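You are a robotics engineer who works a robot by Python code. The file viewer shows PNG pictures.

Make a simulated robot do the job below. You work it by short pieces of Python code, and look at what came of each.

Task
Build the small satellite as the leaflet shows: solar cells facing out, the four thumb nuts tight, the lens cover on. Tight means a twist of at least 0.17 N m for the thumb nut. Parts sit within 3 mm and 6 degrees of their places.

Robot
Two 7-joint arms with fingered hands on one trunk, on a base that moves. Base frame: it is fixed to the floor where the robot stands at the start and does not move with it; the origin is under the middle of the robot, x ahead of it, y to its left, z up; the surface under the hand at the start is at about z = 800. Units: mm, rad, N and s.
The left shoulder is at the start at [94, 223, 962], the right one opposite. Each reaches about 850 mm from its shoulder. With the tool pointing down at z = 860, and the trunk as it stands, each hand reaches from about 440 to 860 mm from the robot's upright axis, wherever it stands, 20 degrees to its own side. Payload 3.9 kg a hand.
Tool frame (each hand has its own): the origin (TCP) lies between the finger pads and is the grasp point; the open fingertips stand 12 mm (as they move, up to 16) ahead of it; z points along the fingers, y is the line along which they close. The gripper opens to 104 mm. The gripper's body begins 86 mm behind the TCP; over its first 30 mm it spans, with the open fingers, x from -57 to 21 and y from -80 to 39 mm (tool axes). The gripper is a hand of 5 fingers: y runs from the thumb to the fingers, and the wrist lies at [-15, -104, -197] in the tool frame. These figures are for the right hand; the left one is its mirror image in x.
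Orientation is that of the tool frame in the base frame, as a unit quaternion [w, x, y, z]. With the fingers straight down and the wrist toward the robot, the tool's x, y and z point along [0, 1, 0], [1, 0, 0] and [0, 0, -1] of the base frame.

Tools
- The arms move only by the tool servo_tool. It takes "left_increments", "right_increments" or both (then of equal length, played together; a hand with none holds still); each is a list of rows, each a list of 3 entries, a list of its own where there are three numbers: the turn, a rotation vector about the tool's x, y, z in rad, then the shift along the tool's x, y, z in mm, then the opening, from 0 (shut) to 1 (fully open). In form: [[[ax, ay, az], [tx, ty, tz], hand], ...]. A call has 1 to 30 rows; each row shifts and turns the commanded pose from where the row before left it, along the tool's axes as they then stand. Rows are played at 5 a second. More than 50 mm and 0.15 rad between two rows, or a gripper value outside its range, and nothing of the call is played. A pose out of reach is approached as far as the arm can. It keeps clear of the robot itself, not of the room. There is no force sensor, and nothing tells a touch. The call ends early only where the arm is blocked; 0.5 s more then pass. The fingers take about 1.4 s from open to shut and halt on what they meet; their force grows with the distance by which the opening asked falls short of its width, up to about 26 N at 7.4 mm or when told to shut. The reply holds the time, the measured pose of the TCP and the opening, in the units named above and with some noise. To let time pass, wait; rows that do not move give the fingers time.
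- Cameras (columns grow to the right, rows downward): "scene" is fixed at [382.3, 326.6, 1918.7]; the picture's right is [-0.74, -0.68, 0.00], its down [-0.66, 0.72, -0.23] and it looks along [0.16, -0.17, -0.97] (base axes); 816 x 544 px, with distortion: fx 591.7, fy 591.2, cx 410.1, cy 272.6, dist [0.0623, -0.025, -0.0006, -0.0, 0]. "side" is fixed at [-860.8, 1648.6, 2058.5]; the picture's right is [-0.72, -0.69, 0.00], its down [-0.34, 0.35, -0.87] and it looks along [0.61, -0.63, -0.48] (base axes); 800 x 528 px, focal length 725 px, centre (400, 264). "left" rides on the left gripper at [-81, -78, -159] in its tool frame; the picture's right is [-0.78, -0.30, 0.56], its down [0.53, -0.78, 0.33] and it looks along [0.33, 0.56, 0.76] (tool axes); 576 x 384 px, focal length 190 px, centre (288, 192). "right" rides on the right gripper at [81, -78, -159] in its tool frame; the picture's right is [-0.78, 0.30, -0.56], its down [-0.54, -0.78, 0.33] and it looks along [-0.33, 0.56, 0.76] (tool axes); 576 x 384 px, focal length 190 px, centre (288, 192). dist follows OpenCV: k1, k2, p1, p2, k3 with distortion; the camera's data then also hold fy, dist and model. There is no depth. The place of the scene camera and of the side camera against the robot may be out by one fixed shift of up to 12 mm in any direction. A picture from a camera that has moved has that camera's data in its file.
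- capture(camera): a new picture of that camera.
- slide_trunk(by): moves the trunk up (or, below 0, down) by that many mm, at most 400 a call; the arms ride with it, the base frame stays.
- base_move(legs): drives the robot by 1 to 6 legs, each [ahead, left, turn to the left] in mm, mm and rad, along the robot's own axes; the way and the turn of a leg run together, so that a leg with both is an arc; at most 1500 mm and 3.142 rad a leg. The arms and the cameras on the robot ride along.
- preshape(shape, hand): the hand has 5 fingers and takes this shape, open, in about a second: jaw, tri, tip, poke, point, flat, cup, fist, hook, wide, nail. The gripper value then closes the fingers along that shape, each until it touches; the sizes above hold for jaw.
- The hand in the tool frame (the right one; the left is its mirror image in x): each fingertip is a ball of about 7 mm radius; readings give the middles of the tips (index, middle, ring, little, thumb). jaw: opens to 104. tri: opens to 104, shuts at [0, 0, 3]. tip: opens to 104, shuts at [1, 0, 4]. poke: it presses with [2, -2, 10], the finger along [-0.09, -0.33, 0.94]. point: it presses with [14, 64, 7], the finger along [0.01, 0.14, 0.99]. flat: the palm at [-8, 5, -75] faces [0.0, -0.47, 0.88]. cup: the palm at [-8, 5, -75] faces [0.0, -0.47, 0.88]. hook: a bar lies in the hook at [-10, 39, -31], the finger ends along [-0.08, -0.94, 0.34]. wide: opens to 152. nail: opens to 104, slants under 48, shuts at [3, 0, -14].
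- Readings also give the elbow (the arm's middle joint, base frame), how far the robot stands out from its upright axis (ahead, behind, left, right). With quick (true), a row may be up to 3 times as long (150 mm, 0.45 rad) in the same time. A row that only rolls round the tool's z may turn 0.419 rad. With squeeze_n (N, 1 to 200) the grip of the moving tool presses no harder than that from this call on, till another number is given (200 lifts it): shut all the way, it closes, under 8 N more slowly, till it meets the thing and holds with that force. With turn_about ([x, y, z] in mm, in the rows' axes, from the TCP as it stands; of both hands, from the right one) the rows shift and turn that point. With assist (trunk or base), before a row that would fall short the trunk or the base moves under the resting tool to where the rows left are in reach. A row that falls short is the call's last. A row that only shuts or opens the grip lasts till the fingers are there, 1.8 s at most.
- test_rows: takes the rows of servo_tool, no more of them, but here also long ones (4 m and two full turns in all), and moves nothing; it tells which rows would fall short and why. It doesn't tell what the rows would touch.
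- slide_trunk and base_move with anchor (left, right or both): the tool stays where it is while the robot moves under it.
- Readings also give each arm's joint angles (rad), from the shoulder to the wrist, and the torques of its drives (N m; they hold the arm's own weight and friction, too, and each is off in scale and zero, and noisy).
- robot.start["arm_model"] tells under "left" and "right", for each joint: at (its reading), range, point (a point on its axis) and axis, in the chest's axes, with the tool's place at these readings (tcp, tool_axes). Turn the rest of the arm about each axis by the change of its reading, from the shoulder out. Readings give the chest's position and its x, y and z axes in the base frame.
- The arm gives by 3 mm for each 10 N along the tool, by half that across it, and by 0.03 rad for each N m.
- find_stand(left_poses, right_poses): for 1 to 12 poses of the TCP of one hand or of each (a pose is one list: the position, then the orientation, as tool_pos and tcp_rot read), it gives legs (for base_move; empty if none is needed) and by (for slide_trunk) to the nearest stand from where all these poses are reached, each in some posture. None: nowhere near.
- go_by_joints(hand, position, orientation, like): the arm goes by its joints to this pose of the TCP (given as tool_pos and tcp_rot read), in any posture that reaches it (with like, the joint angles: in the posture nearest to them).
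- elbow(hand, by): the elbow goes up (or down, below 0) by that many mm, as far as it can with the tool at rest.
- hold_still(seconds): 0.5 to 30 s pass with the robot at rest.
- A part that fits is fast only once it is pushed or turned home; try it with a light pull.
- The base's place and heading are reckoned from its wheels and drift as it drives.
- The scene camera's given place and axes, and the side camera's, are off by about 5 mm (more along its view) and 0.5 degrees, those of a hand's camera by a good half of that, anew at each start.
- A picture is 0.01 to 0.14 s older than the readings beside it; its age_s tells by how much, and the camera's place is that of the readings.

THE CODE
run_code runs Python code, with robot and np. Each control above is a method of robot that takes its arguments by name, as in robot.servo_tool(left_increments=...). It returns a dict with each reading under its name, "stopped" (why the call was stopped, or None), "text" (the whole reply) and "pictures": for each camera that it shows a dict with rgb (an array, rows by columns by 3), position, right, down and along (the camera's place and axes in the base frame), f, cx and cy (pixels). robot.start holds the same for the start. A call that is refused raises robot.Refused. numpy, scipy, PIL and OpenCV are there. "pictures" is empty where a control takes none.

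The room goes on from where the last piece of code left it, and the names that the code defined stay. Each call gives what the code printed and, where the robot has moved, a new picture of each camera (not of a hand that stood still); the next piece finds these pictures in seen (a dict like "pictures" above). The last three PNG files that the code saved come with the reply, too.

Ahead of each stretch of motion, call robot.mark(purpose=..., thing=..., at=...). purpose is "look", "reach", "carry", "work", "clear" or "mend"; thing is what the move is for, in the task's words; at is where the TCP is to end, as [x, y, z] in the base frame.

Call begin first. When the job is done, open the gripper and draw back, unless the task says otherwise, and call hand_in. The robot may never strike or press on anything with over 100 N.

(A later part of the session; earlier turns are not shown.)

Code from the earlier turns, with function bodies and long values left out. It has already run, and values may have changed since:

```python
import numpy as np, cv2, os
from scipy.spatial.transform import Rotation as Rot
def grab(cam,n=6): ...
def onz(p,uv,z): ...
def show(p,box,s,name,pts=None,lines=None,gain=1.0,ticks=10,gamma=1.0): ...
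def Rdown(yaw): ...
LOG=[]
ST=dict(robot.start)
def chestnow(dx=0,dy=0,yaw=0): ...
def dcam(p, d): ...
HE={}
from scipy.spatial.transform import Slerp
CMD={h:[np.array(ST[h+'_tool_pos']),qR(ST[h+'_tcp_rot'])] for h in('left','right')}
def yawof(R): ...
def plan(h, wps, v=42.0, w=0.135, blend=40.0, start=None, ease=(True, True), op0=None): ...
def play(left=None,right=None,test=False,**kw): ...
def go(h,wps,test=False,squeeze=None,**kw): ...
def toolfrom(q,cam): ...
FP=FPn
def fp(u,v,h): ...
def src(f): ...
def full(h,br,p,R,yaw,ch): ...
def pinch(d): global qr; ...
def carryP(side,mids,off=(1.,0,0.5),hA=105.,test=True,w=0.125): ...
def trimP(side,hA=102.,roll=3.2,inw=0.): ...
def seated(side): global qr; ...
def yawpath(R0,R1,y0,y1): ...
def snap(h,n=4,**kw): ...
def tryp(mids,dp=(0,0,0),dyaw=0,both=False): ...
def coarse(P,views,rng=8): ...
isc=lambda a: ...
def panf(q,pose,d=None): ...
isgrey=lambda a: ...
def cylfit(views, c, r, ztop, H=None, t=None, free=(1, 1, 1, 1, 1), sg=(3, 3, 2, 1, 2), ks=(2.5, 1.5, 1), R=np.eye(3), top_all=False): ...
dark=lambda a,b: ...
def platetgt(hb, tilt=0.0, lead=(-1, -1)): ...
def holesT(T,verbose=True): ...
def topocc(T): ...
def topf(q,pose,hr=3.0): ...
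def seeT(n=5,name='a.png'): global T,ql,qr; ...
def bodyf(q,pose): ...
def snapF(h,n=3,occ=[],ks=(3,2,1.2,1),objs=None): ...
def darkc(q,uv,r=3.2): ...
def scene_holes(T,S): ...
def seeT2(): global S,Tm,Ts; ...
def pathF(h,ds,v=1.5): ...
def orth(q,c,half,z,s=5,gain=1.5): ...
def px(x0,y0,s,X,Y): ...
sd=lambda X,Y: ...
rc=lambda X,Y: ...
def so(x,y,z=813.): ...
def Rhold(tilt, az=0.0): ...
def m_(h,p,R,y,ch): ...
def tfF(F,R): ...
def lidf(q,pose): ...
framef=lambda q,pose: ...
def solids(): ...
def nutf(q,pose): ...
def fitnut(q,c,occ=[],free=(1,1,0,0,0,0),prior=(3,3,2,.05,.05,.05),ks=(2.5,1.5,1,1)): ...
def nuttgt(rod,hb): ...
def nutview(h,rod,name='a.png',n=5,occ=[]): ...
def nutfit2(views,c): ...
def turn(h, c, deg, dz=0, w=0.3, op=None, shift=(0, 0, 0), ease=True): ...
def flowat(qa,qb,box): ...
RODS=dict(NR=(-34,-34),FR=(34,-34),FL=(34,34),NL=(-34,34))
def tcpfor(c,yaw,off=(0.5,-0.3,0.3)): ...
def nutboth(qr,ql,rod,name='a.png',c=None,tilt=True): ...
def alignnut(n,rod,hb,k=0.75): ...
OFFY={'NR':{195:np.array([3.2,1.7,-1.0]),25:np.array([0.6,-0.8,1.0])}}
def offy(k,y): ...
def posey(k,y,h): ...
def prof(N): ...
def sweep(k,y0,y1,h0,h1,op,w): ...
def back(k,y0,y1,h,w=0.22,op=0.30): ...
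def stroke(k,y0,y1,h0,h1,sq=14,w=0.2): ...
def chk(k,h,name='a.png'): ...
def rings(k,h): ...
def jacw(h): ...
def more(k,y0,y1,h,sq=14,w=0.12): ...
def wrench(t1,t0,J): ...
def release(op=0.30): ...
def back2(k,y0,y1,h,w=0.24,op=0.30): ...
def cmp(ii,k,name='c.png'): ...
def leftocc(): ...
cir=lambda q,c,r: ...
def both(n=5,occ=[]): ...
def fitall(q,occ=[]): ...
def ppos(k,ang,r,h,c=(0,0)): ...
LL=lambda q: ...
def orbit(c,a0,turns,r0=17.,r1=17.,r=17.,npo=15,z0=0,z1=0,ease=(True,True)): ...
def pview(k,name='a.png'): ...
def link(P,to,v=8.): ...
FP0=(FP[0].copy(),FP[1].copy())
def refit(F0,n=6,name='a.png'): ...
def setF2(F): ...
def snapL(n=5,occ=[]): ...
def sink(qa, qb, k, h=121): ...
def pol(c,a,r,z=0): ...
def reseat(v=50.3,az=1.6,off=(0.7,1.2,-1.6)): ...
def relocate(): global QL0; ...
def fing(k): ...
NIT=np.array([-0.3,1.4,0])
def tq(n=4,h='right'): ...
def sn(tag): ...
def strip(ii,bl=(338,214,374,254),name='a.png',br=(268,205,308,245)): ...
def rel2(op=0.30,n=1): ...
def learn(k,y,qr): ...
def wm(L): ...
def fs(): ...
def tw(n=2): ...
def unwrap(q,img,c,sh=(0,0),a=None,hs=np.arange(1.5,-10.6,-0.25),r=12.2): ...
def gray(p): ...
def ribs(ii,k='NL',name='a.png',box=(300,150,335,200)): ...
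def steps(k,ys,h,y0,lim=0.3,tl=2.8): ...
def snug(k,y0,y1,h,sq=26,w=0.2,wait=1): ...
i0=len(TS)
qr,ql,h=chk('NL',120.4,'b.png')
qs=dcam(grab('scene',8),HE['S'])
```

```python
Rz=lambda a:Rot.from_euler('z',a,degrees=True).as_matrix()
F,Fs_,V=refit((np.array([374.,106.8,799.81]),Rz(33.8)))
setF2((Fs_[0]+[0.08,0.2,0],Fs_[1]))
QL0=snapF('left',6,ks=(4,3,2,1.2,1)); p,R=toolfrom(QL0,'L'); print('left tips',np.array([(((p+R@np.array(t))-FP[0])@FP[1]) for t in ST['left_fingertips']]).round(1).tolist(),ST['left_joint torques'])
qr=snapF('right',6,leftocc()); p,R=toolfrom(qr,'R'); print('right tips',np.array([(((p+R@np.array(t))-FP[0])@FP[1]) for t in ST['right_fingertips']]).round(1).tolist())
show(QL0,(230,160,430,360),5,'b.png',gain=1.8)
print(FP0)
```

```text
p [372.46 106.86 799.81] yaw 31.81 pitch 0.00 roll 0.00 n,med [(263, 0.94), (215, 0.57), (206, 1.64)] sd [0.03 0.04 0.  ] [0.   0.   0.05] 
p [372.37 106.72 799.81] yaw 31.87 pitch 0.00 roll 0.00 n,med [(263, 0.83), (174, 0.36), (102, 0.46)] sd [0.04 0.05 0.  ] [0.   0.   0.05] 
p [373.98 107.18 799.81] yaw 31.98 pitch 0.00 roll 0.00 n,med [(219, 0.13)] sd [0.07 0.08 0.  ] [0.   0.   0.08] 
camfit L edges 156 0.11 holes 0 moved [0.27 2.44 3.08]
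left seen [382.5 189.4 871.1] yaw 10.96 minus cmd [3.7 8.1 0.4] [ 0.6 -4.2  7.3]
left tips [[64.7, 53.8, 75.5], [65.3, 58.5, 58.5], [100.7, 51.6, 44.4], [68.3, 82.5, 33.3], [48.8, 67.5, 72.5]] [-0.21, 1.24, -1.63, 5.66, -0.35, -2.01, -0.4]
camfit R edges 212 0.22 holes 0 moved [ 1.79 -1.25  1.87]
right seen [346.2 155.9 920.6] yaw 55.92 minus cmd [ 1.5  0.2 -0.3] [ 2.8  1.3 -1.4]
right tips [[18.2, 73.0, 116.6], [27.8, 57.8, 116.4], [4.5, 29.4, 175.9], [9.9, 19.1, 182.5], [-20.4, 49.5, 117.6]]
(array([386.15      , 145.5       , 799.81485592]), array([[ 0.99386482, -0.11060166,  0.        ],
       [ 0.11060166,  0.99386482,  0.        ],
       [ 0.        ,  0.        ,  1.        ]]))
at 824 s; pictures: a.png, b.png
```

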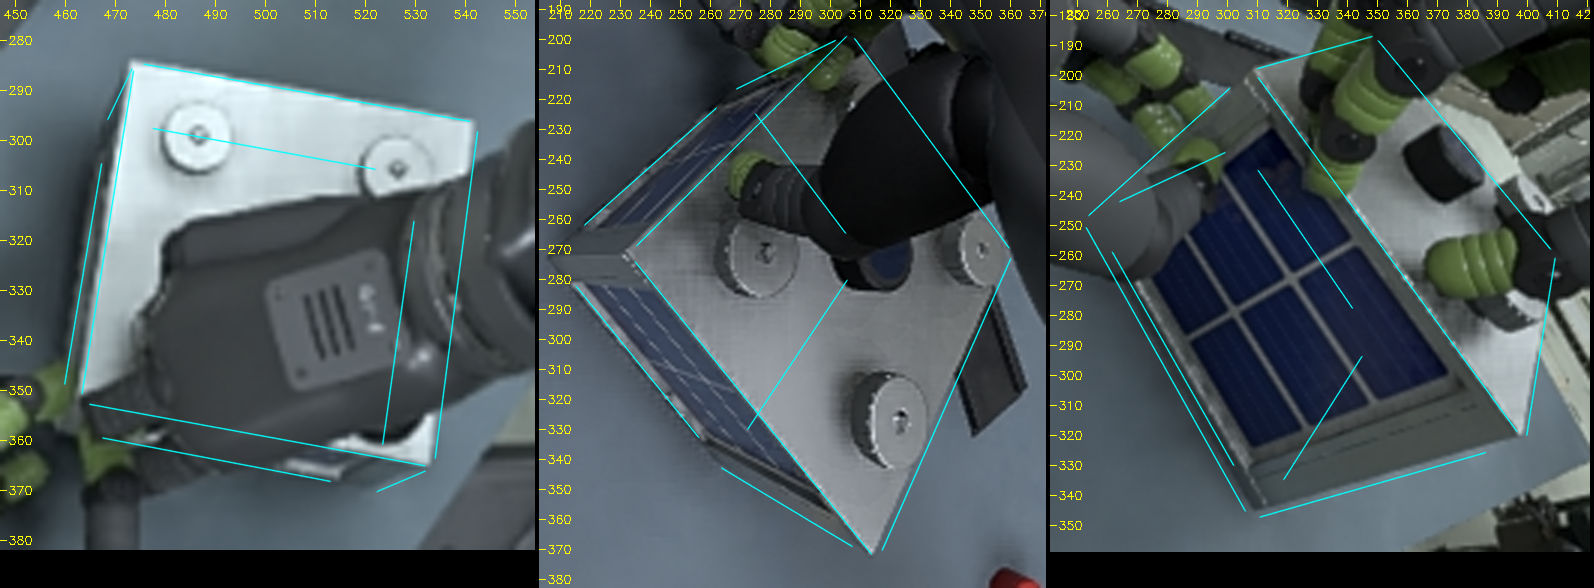

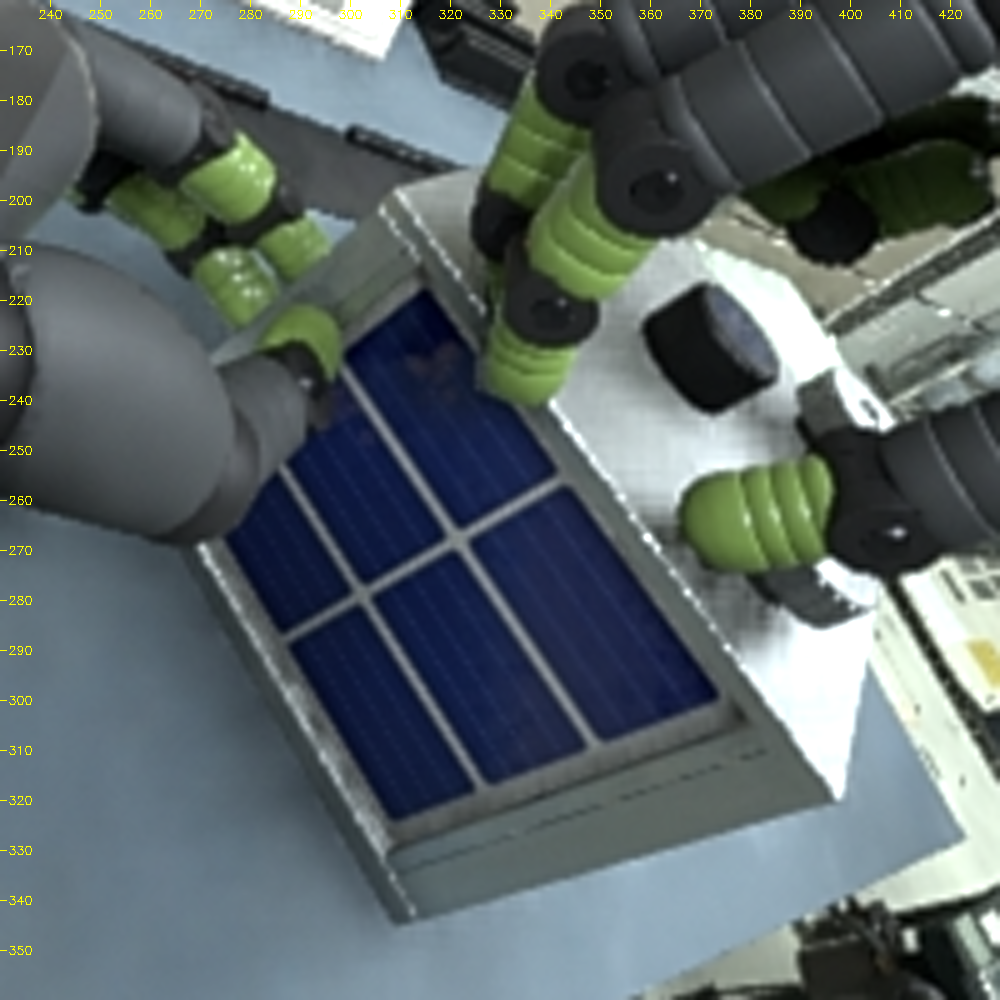

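```python
OFFY['NL'][56]=np.array([3.4,0.0,0.5])
Rn=Rhold(15,1.6); pn=fp(0.4,49.5,69.3)-np.array([1.0,1.4,-1.8]); p0,R0=CMD['left']; print(pn,yawof(Rn))
PL=[(p0,R0,1.0)]+plan('left',[((p0+pn)/2+FP[1]@[0,6,0],Slerp([0,1],Rot.from_matrix([R0,Rn]))(0.6).as_matrix(),1.0,14),(pn,Rn,0.95,12)],op0=1.0,w=0.08)
pr,Rr=CMD['right']; PR=[(pr,Rr,0.3)]+plan('right',[(pr+[0,0,36],Rr,0.3,12)])
play(left=PL,right=PR,test=True)
```

```text
[347.18025505 148.17848948 870.91      ] 33.58449791149572
8 rows; every row is in reach
left fingertips at the last pose, as now bent (base frame): [[364.0, 153.0, 873.0], [361.0, 156.0, 856.0], [387.0, 180.0, 841.0], [343.0, 172.0, 830.0], [344.0, 147.0, 870.0]]
right fingertips at the last pose, as now bent (base frame): [[352.0, 178.0, 951.0], [368.0, 169.0, 951.0], [363.0, 134.0, 1010.0], [373.0, 127.0, 1017.0], [332.0, 137.0, 952.0]]
at 824 s; pictures: scene, side
```

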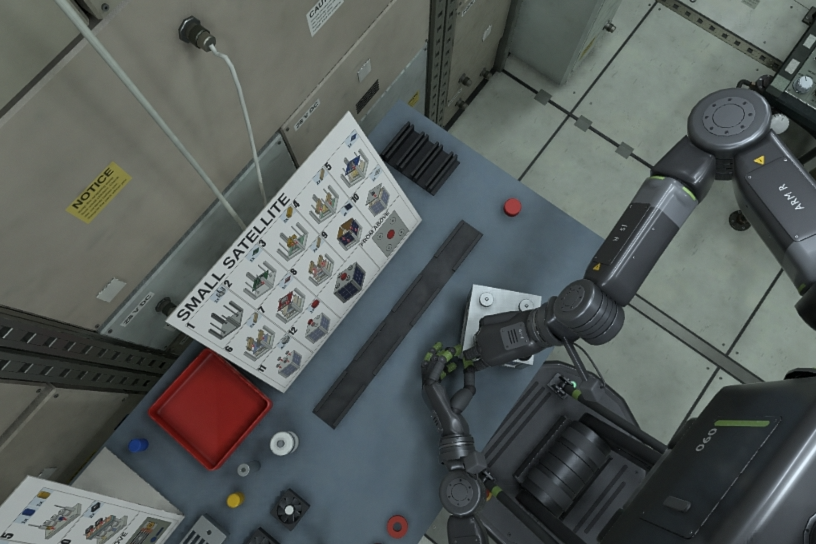

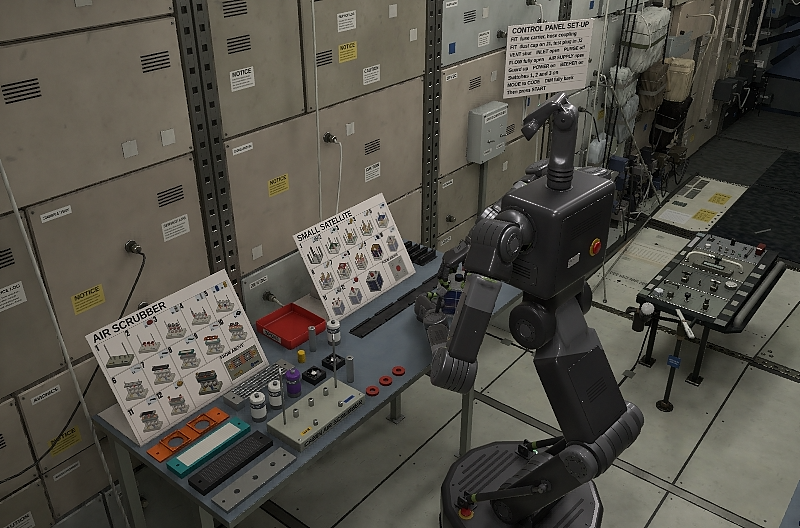

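```python
robot.mark(purpose='mend',thing='satellite frame, to put it back in its place',at=pn.round(1).tolist())
pe=p0+[2,5,0]
PL=[(pe,R0,0.5),(pe,R0,1.0)]+plan('left',[((pe+pn)/2+FP[1]@[0,6,0],Slerp([0,1],Rot.from_matrix([R0,Rn]))(0.6).as_matrix(),1.0,14),(pn,Rn,0.95,12)],op0=1.0,w=0.08,start=(pe,R0))
PR=[(pr,Rr,0.3)]*2+plan('right',[(pr+[0,0,36],Rr,0.3,12)])
play(left=PL,right=PR,squeeze_n=26)
relocate(); print(FP[0],np.degrees(np.arctan2(FP[1][1,0],FP[1][0,0]))); p,R=toolfrom(QL0,'L'); print((p-FP[0])@FP[1])
```

```text
t 828.8 left pos [345.3 146.3 868.8] yaw 33.2 err [-1.9 -1.9 -2.1] rot [ 2.  0. -7.] grip 145.3 q [-0.49  0.2  -0.58  1.96  1.74  0.29 -0.4 ]
t 828.8 right pos [346.1 154.5 955.8] yaw 55.9 err [ 1.5 -1.2 -1.1] rot [ 3. -5. -1.] grip 30.1 q [ 1.34  0.59 -1.74  2.27  0.73 -1.02  0.91]
p [374.01 106.83 799.81] yaw 32.15 pitch 0.00 roll 0.00 n,med [(272, 0.14)] sd [0.06 0.07 0.  ] [0.   0.   0.08] 
camfit L edges 137 0.12 holes 0 moved [0.02 0.09 0.94]
left seen [347.5 148.4 868.2] yaw 33.55 minus cmd [ 0.3  0.2 -2.7] [ 0.7  3.4 -0.6]
[[77.4, 60.1, 77.0], [77.8, 63.5, 60.8], [79.3, 71.9, 44.7], [73.4, 95.4, 33.7], [-80.7, 59.2, 71.4]] [-0.65, -2.45, -0.3, 7.04, -0.35, -0.24, -0.16]
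[374.08529804 107.0282959  799.81      ] 32.14614680898955
[-0.55207183 49.15730713 68.39217037]
at 829 s; pictures: scene, right, left, side
```

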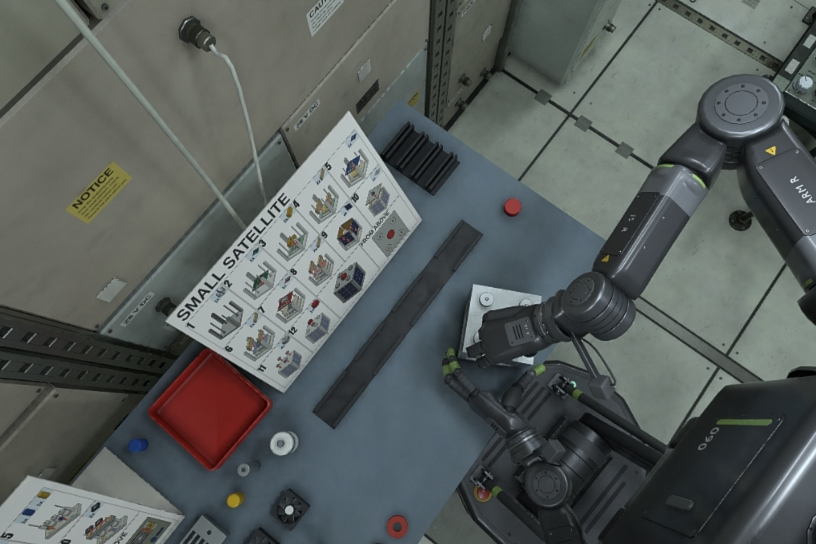

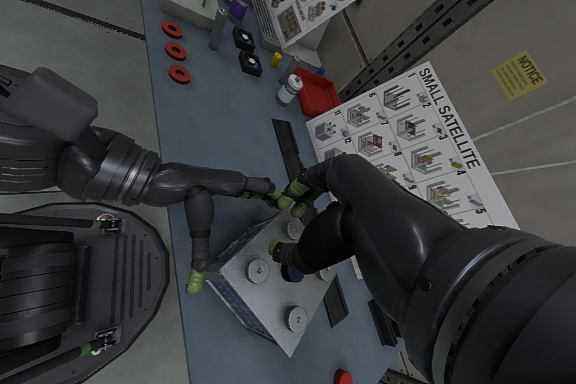

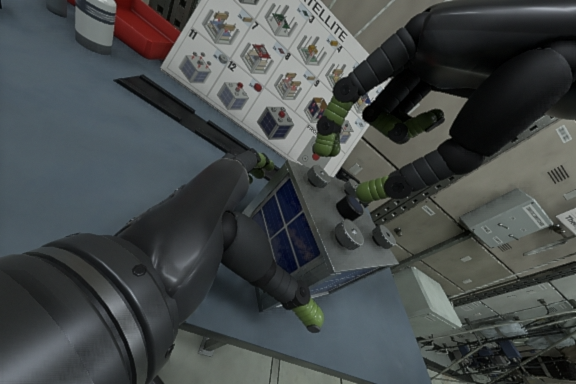

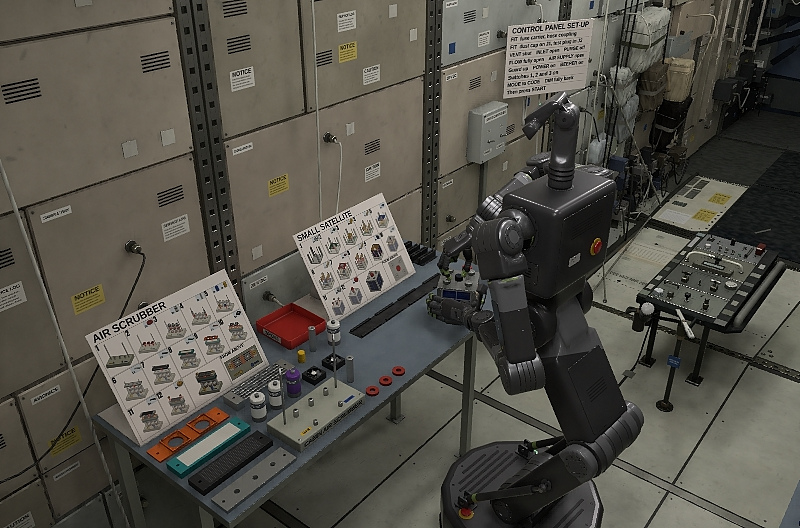

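```python
p0,R0=CMD['left']; p0=p0+FP[1]@[0.5,-0.7,0.6]
play(left=[(p0,R0,0.95),(p0,R0,0.)],squeeze_n=26)
FT=(np.array([385.,149.,FP[0][2]]),Rz(4.5))
dR=FT[1]@FP[1].T; pn=FT[0]+dR@(p0-FP[0]); Rn=dR@R0
robot.mark(purpose='mend',thing='satellite frame, to put it back in its place',at=pn.round(1).tolist())
go('left',[(pn,Rn,0.,7)],w=0.055,op0=0.)
F,Fs_,V=refit((FT[0]+[0,-3,0],Rz(6)))
```

```text
t 830.8 left pos [344.9 147.3 870.7] yaw 32.8 err [-3.1 -0.6 -0.8] rot [  3.  -3. -14.] grip 115.4 q [-0.48  0.23 -0.6   1.96  1.75  0.31 -0.39]
t 833.6 left pos [384.2 198.7 869.5] yaw 6.4 err [ 3.4  1.4 -2. ] rot [-3.  1.  8.] grip 23.9 q [-0.13  0.65 -0.63  1.86  2.15 -0.1  -0.34]
p [386.5  141.61 799.81] yaw 6.82 pitch 0.00 roll 0.00 n,med [(133, 0.96), (107, 1.16), (95, 1.04)] sd [0.07 0.08 0.  ] [0.  0.  0.1] 
p [386.53 140.86 799.81] yaw 7.07 pitch 0.00 roll 0.00 n,med [(92, 0.52), (73, 0.68), (80, 0.82)] sd [0.08 0.11 0.  ] [0.   0.   0.12] 
p [385.53 140.22 799.81] yaw 8.09 pitch 0.00 roll 0.00 n,med [(81, 0.43)] sd [0.23 0.16 0.  ] [0.   0.   0.26]
at 834 s; pictures: scene, left, side, a.png
```

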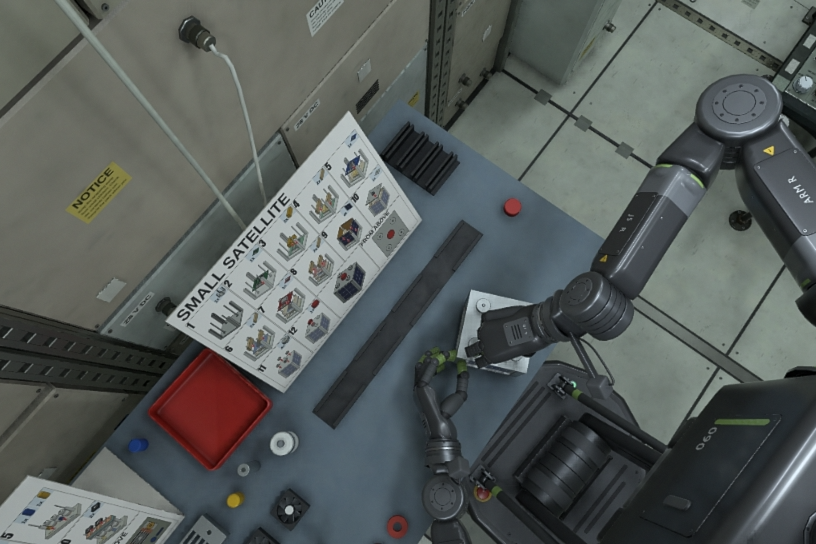

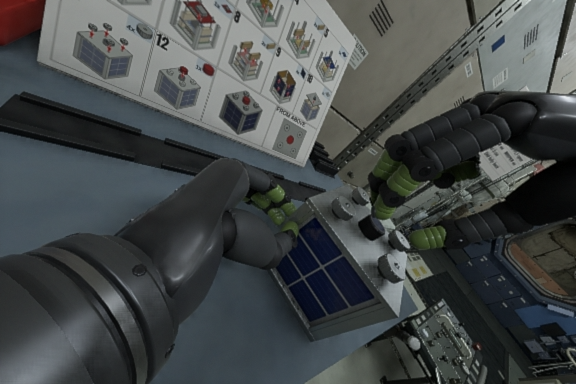

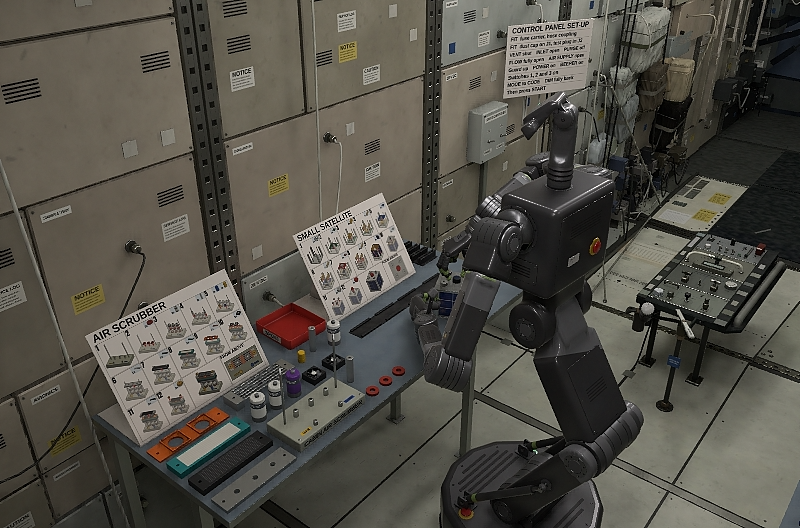

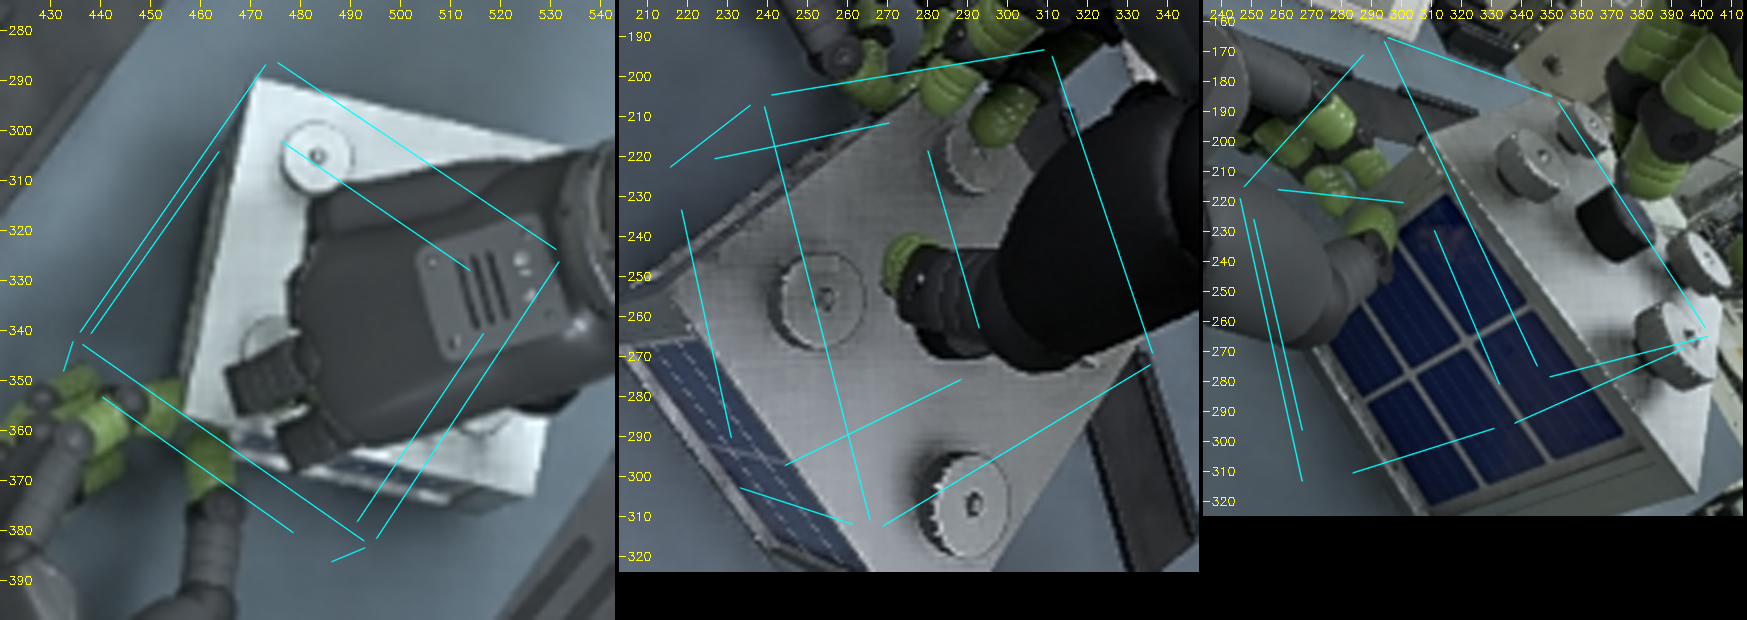

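```python
for L in LOG[-3:]: print(L['t'],L['left_grip_width'],L['left_fingertips'],L['left_joint torques'])
qs=dcam(grab('scene',8),HE['S'])
C=np.array([onz(qs,np.array([u],float),905.9) for u in [(471,289.5),(526.5,373),(456.5,358.5)]]).reshape(3,3); print(C)
c=(C[0]+C[1])/2; d=C[2]-C[1]; a=np.degrees(np.arctan2(d[1],d[0])); print(c,a)
F,Fs_,V=refit((np.array([c[0],c[1],799.81]),Rz(a)))
setF2((Fs_[0]+[0.08,0.2,0],Fs_[1]))
QL0=snapF('left',6,ks=(4,3,2,1.2,1)); p,R=toolfrom(QL0,'L'); print('left tips',np.array([(((p+R@np.array(t))-FP[0])@FP[1]) for t in ST['left_fingertips']]).round(1).tolist(),ST['left_joint torques'])
print([(round(L['t']),L['left_grip_width'],L['left_fingertips'][4],L['left_fingertips'][0]) for L in LOG if 'left_fingertips' in L and 600<L['t']<825 and L.get('left_shape')=='wide'][::4])
```

```text
828.8 145.3 [[-6.1, 78.2, -11.0], [10.4, 78.7, -10.0], [28.1, 80.4, -13.9], [44.9, 75.1, -33.9], [0.4, -79.9, -12.3]] [-0.65, -2.45, -0.3, 7.04, -0.35, -0.24, -0.16]
830.8 115.4 [[-6.6, 65.7, -1.3], [10.9, 63.9, 0.5], [25.8, 64.2, -1.9], [42.5, 54.6, -16.8], [-0.2, -65.3, -1.6]] [-0.25, -2.55, -0.56, 7.69, -0.3, -0.41, 0.12]
833.6 23.9 [[-6.0, 17.0, 3.3], [11.8, 15.8, 1.5], [27.3, 44.8, 0.9], [42.6, 17.7, -11.7], [-1.8, -5.0, -1.4]] [1.31, 2.81, 0.75, 7.27, -0.04, -1.52, -0.24]
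[[452.92100067  97.98710749 905.9       ]
 [290.44635371 143.21248091 905.9       ]
 [392.56919175 204.48075644 905.9       ]]
[371.68367719 120.5997942  905.9       ] 30.961517532258384
p [370.66 121.08 799.81] yaw 28.93 pitch 0.00 roll 0.00 n,med [(287, 0.49), (228, 0.51), (216, 1.13)] sd [0.03 0.04 0.  ] [0.   0.   0.04] 
p [371.12 121.1  799.81] yaw 29.04 pitch 0.00 roll 0.00 n,med [(295, 0.25), (245, 0.68), (192, 0.74)] sd [0.04 0.05 0.  ] [0.   0.   0.06] 
p [371.55 121.03 799.81] yaw 29.31 pitch 0.00 roll 0.00 n,med [(254, 0.14)] sd [0.06 0.06 0.  ] [0.   0.   0.08] 
camfit L edges 178 0.12 holes 0 moved [0.   0.61 1.71]
left seen [384.  201.4 870. ] yaw 6.38 minus cmd [ 3.2  4.1 -1.5] [1.1 1.4 7.7]
left tips [[63.9, 52.8, 75.1], [65.2, 59.2, 58.4], [93.7, 52.1, 43.5], [75.0, 77.6, 32.1], [45.8, 66.6, 72.3]] [1.31, 2.81, 0.75, 7.27, -0.04, -1.52, -0.24]
[(601, 113.9, [0.7, -67.2, -2.0], [-5.7, 65.6, -1.0]), (611, 113.5, [0.7, -67.2, -2.0], [-5.7, 65.6, -1.0]), (619, 116.1, [-0.5, -66.0, -1.7], [-5.6, 66.8, -1.6]), (627, 114.7, [-0.7, -66.7, -1.9], [-5.5, 65.5, -1.1]), (636, 113.8, [-0.7, -66.7, -1.9], [-5.5, 65.5, -1.1]), (660, 88.9, [-1.3, -44.7, 4.0], [-5.5, 41.0, 5.9]), (676, 120.3, [-0.3, -69.5, -4.5], [-6.1, 65.7, -1.6]), (696, 109.2, [0.2, -66.7, -2.0], [-4.9, 63.7, 0.3]), (715, 114.1, [0.0, -66.0, -1.4], [-5.9, 64.8, -1.1]), (732, 113.5, [-0.9, -66.8, -1.1], [-6.7, 63.9, -0.6]), (749, 113.2, [-0.8, -65.5, -1.1], [-6.6, 65.5, -1.4]), (756, 111.0, [0.2, -67.1, -1.1], [-7.2, 62.2, 0.6]), (761, 120.8, [0.1, -69.8, -4.0], [-5.6, 63.9, -1.4]), (766, 111.2, [-0.7, -66.5, -0.1], [-5.6, 65.2, -1.2]), (769, 111.0, [-1.0, -67.0, -1.0], [-5.6, 65.2, -1.2]), (776, 110.1, [-1.0, -67.0, -1.0], [-5.7, 64.0, 0.8]), (781, 110.1, [-0.4, -67.2, -1.3], [-5.7, 64.3, -1.8]), (791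, 110.0, [-0.7, -67.6, -0.8], [-6.3, 63.4, -0.5]), (796, 109.8, [-0.7, -67.6, -0.8], [-7.1, 64.2, 0.1]), (802, 109.7, [-0.3, -67.4, -1.0], [-5.9, 63.5, -0.1]), (805, 109.7, [-1.0, -66.7, -0.8], [-5.9, 63.5, -0.1]), (808, 109.4, [-1.0, -66.7, -0.8], [-5.9, 63.5, -0.1]), (813, 109.4, [-1.5, -67.3, -1.4], [-5.9, 63.5, -0.1]), (817, 109.5, [-1.5, -67.3, -1.4], [-5.9, 63.5, -0.1])]
at 834 s; pictures: a.png
```

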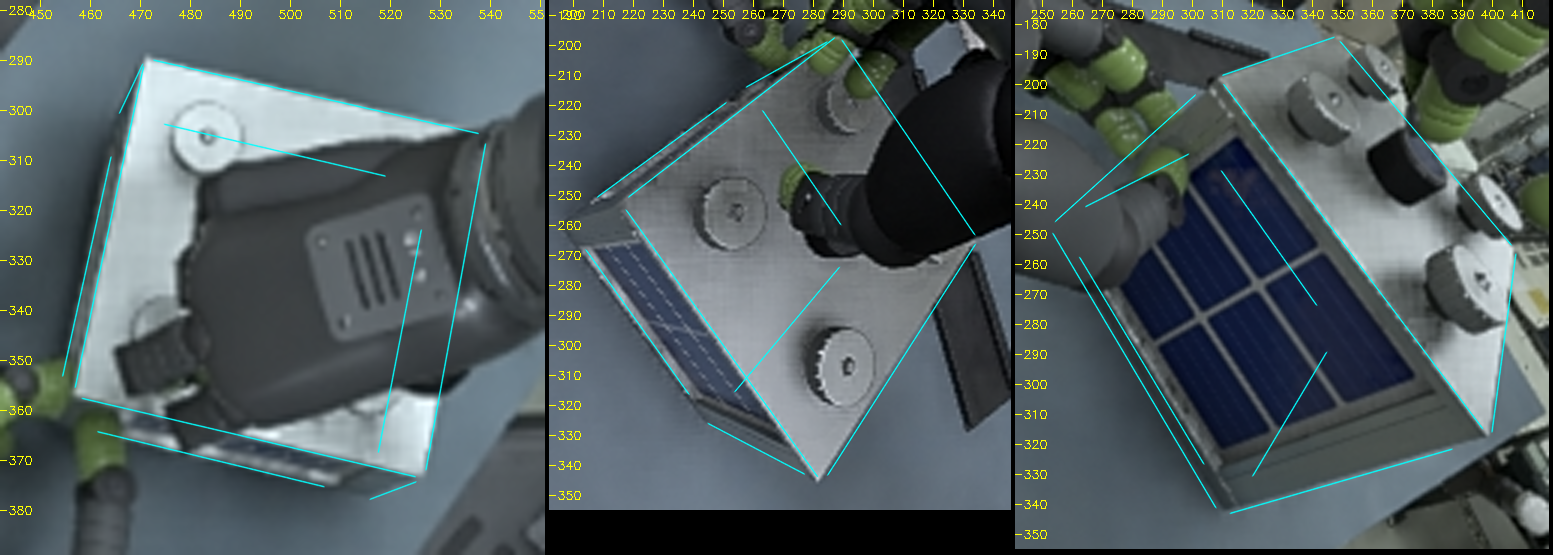

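```python
OFFY['NL']={208:np.array([4.0,2.5,0.]),140:np.array([4.2,1.2,0.3]),85:np.array([3.4,0.4,0.4]),56:np.array([3.2,0.1,0.4]),0:np.array([3.2,0.0,-0.4])}
p0,R0=CMD['left']; pe=p0+[2,3,0]
PL=[(pe,R0,0.5),(pe,R0,1.0)]+plan('left',[(p0+[0,22,0],R0,1.0,10)],op0=1.0,start=(pe,R0))
pr,Rr=CMD['right']; p,R=posey('NL',88,123)
PR=plan('right',[(p+[0,0,27],R,0.3,12),(p,R,0.3,8)],blend=5,w=0.1)
print(full('right','B',p,R,88,chestnow()),len(PL),len(PR))
robot.mark(purpose='mend',thing='satellite frame, to put it back in its place',at=p.round(1).tolist())
play(left=PL,right=PR,squeeze_n=26)
relocate(); print(FP[0],np.degrees(np.arctan2(FP[1][1,0],FP[1][0,0])))
qr=snapF('right',6,leftocc()); learn('NL',88,qr)
```

```text
(0.34, 4) 5 11
t 837.0 left pos [380.8 217.8 869.9] yaw 6.0 err [-0.  -1.5 -1.6] rot [-2. -3.  2.] grip 151.4 q [-0.18  0.67 -0.57  1.86  2.23 -0.16 -0.41]
t 837.0 right pos [325.  132.4 920. ] yaw 87.9 err [ 3.5 -0.  -2.4] rot [-4.  0. -1.] grip 30.1 q [ 1.46  0.65 -1.96  2.16  1.17 -0.61  0.09]
p [371.66 121.02 799.81] yaw 29.35 pitch 0.00 roll 0.00 n,med [(272, 0.15)] sd [0.06 0.07 0.  ] [0.   0.   0.09] 
camfit L edges 156 0.15 holes 0 moved [0.19 1.05 2.17]
left seen [381.  221.2 870.5] yaw 6.40 minus cmd [ 0.2  1.9 -1. ] [ 1.5 -0.5  8.1]
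[[138.3, 61.5, 80.5], [139.3, 63.7, 63.7], [142.6, 71.4, 48.0], [144.7, 95.6, 37.1], [-14.0, 128.2, 75.5]] [3.11, 4.83, 3.21, 6.5, 0.06, -0.15, -0.12]
[371.7391516  121.22255289 799.81      ] 29.348355876910517
camfit R edges 199 0.17 holes 0 moved [ 0.61 -1.72  1.27]
right seen [325.  132.6 922.8] yaw 88.13 minus cmd [3.5 0.2 0.4] [ 0.  -0.7  2.2]
nut rel rod [  0.08  -0.26 120.4 ] in tool [-0.57  1.39  2.62] off [3.27 0.42 0.42] was [3.44 0.44 0.39] tcp h 123.0
at 837 s; pictures: scene, right, left, side
```

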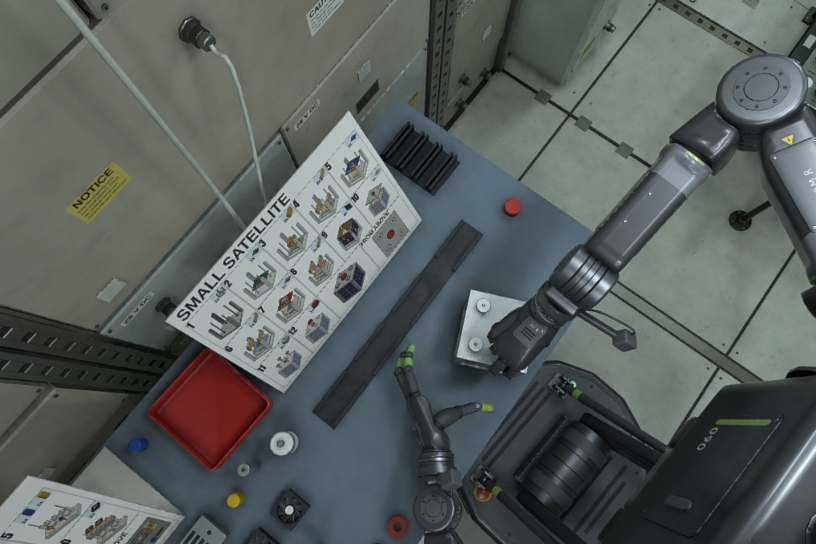

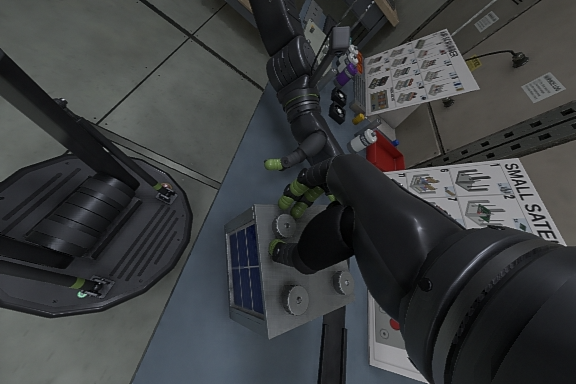

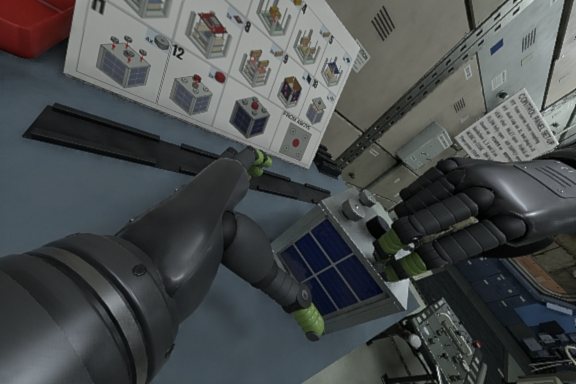

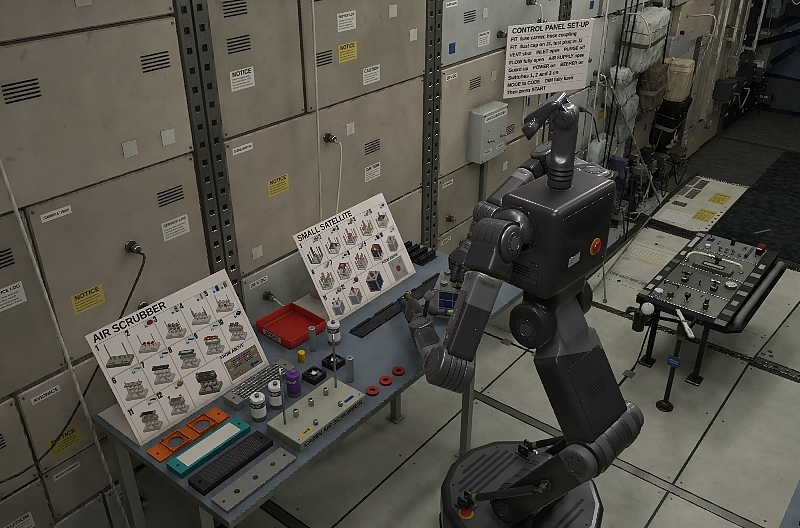

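```python
p0,R0=CMD['right']; p0=p0-[0,0,0.6]
nutT=FP0[0]+FP0[1]@np.array([-34,34,0]); nutN=fp(-34,34,0); dv=nutT-nutN+[0.3,1.5,0]; dv[2]=0; print(dv)
pE=p0+dv+(Rdown(88)@NIT-Rdown(62)@NIT); 
robot.mark(purpose='mend',thing='satellite frame, to put it back in its place',at=pE.round(1).tolist())
f=0.35
play(right=[(p0,R0,0.3),(p0,R0,0.115)]+plan('right',[(p0+f*(pE-p0),Rdown(88-26*f),0.115,6)],op0=0.115,w=0.06,start=(p0,R0)),squeeze_n=26); fs()
F,Fs_,V=refit((FP[0]+f*(FP0[0]-FP[0]),Rz(29.3-23*f)))
```

```text
[23.45931141 42.8361138   0.        ]
t 839.4 right pos [331.4 145.9 919.1] yaw 78.7 err [ 1.8 -1.6 -2.7] rot [-2.  2. -3.] grip 16.0 q [ 1.38  0.63 -1.88  2.17  0.97 -0.7   0.37]
  tw 0.077 t [-0.79, 0.79, 0.0] tips [[9.0, 15.2, 4.1], [-9.7, 14.0, 3.7], [-0.3, -15.0, 2.8]] grip 16.0
p [374.24 130.1  799.81] yaw 21.95 pitch 0.00 roll 0.00 n,med [(286, 0.54), (188, 0.94), (214, 0.71)] sd [0.04 0.04 0.  ] [0.   0.   0.05] 
p [374.99 130.21 799.81] yaw 22.64 pitch 0.00 roll 0.00 n,med [(272, 0.26), (146, 1.01), (181, 0.3)] sd [0.04 0.05 0.  ] [0.   0.   0.06] 
p [375.25 130.35 799.81] yaw 22.87 pitch 0.00 roll 0.00 n,med [(246, 0.15)] sd [0.07 0.06 0.  ] [0.   0.   0.08]
at 839 s; pictures: scene, right, side, a.png
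```

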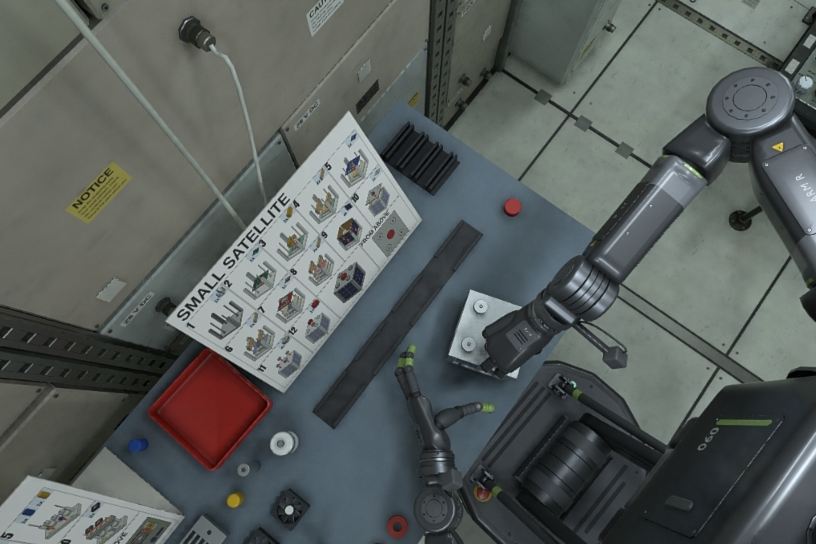

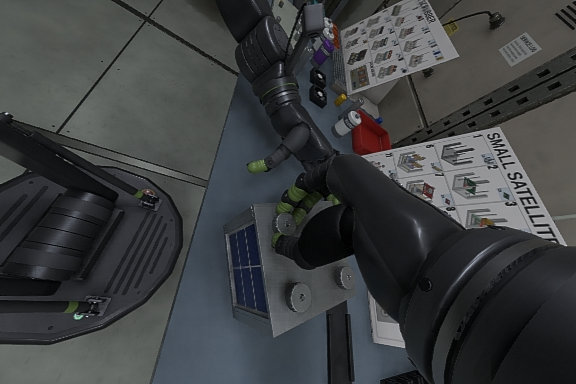

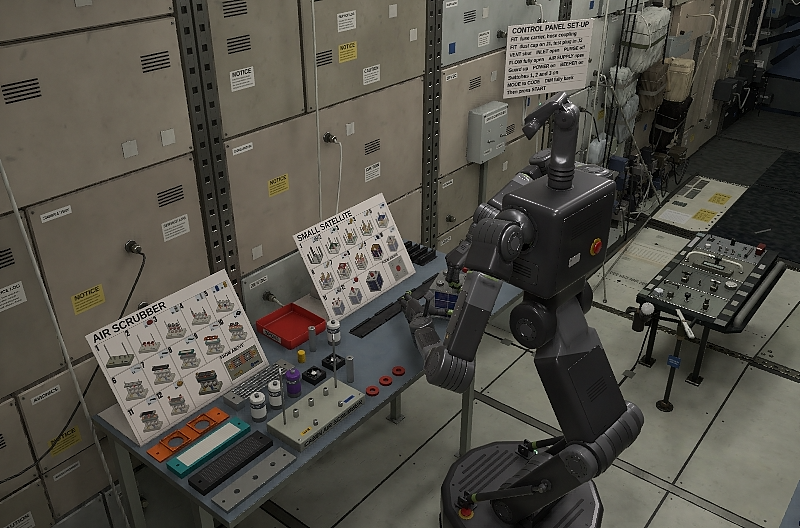

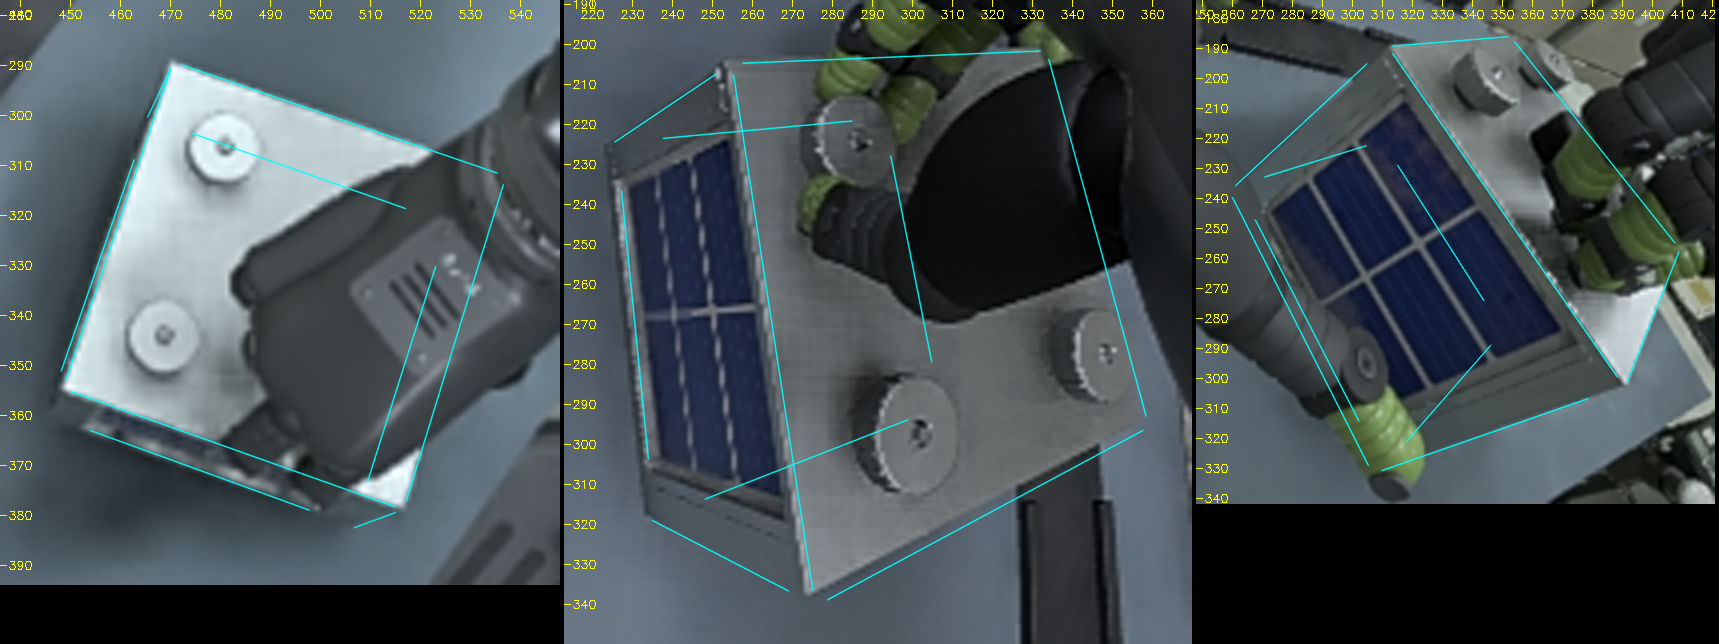

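```python
go('right',[(pE+[1.2,1.0,0],Rdown(60),0.115,7)],w=0.07,op0=0.115); fs()
F,Fs_,V=refit((FP0[0]+[-1,0,0],Rz(8)))
setF2((Fs_[0]+[0.08,0.2,0],Fs_[1]))
QL0=snapF('left',6,ks=(4,3,2,1.2,1)); p,R=toolfrom(QL0,'L'); print('left tips',np.array([(((p+R@np.array(t))-FP[0])@FP[1]) for t in ST['left_fingertips']]).round(1).tolist(),ST['left_joint torques'])
```

```text
t 841.3 right pos [347.4 176.1 918.3] yaw 60.1 err [ 1.8 -0.4 -3.5] rot [-2.  1.  2.] grip 15.9 q [ 1.25  0.52 -1.76  2.17  0.68 -0.96  0.82]
  tw 0.004 t [-1.17, 0.5, -0.01] tips [[9.0, 14.5, 3.8], [-9.7, 14.0, 3.7], [-0.3, -16.8, 3.0]] grip 15.9
p [386.79 149.72 799.81] yaw 8.89 pitch 0.00 roll 0.00 n,med [(285, 0.21), (158, 1.36), (200, 0.64)] sd [0.03 0.04 0.  ] [0.   0.   0.04] 
p [386.91 149.7  799.81] yaw 8.98 pitch 0.00 roll 0.00 n,med [(221, 0.12), (120, 0.73), (212, 0.55)] sd [0.03 0.04 0.  ] [0.   0.   0.05] 
p [386.78 149.59 799.81] yaw 8.86 pitch 0.00 roll 0.00 n,med [(213, 0.08)] sd [0.07 0.06 0.  ] [0.   0.   0.08] 
camfit L edges 179 0.15 holes 0 moved [0.94 1.03 0.67]
left seen [380.6 221.  870.5] yaw 5.97 minus cmd [-0.2  1.7 -1. ] [-1.   1.4  0.6]
left tips [[88.4, 79.3, 80.3], [88.5, 81.7, 63.5], [88.9, 90.1, 47.8], [82.5, 113.5, 36.9], [-77.6, 89.8, 75.7]] [3.32, 4.27, 3.5, 6.26, 0.09, -0.26, -0.15]
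at 841 s; pictures: scene, right, side, a.png
```

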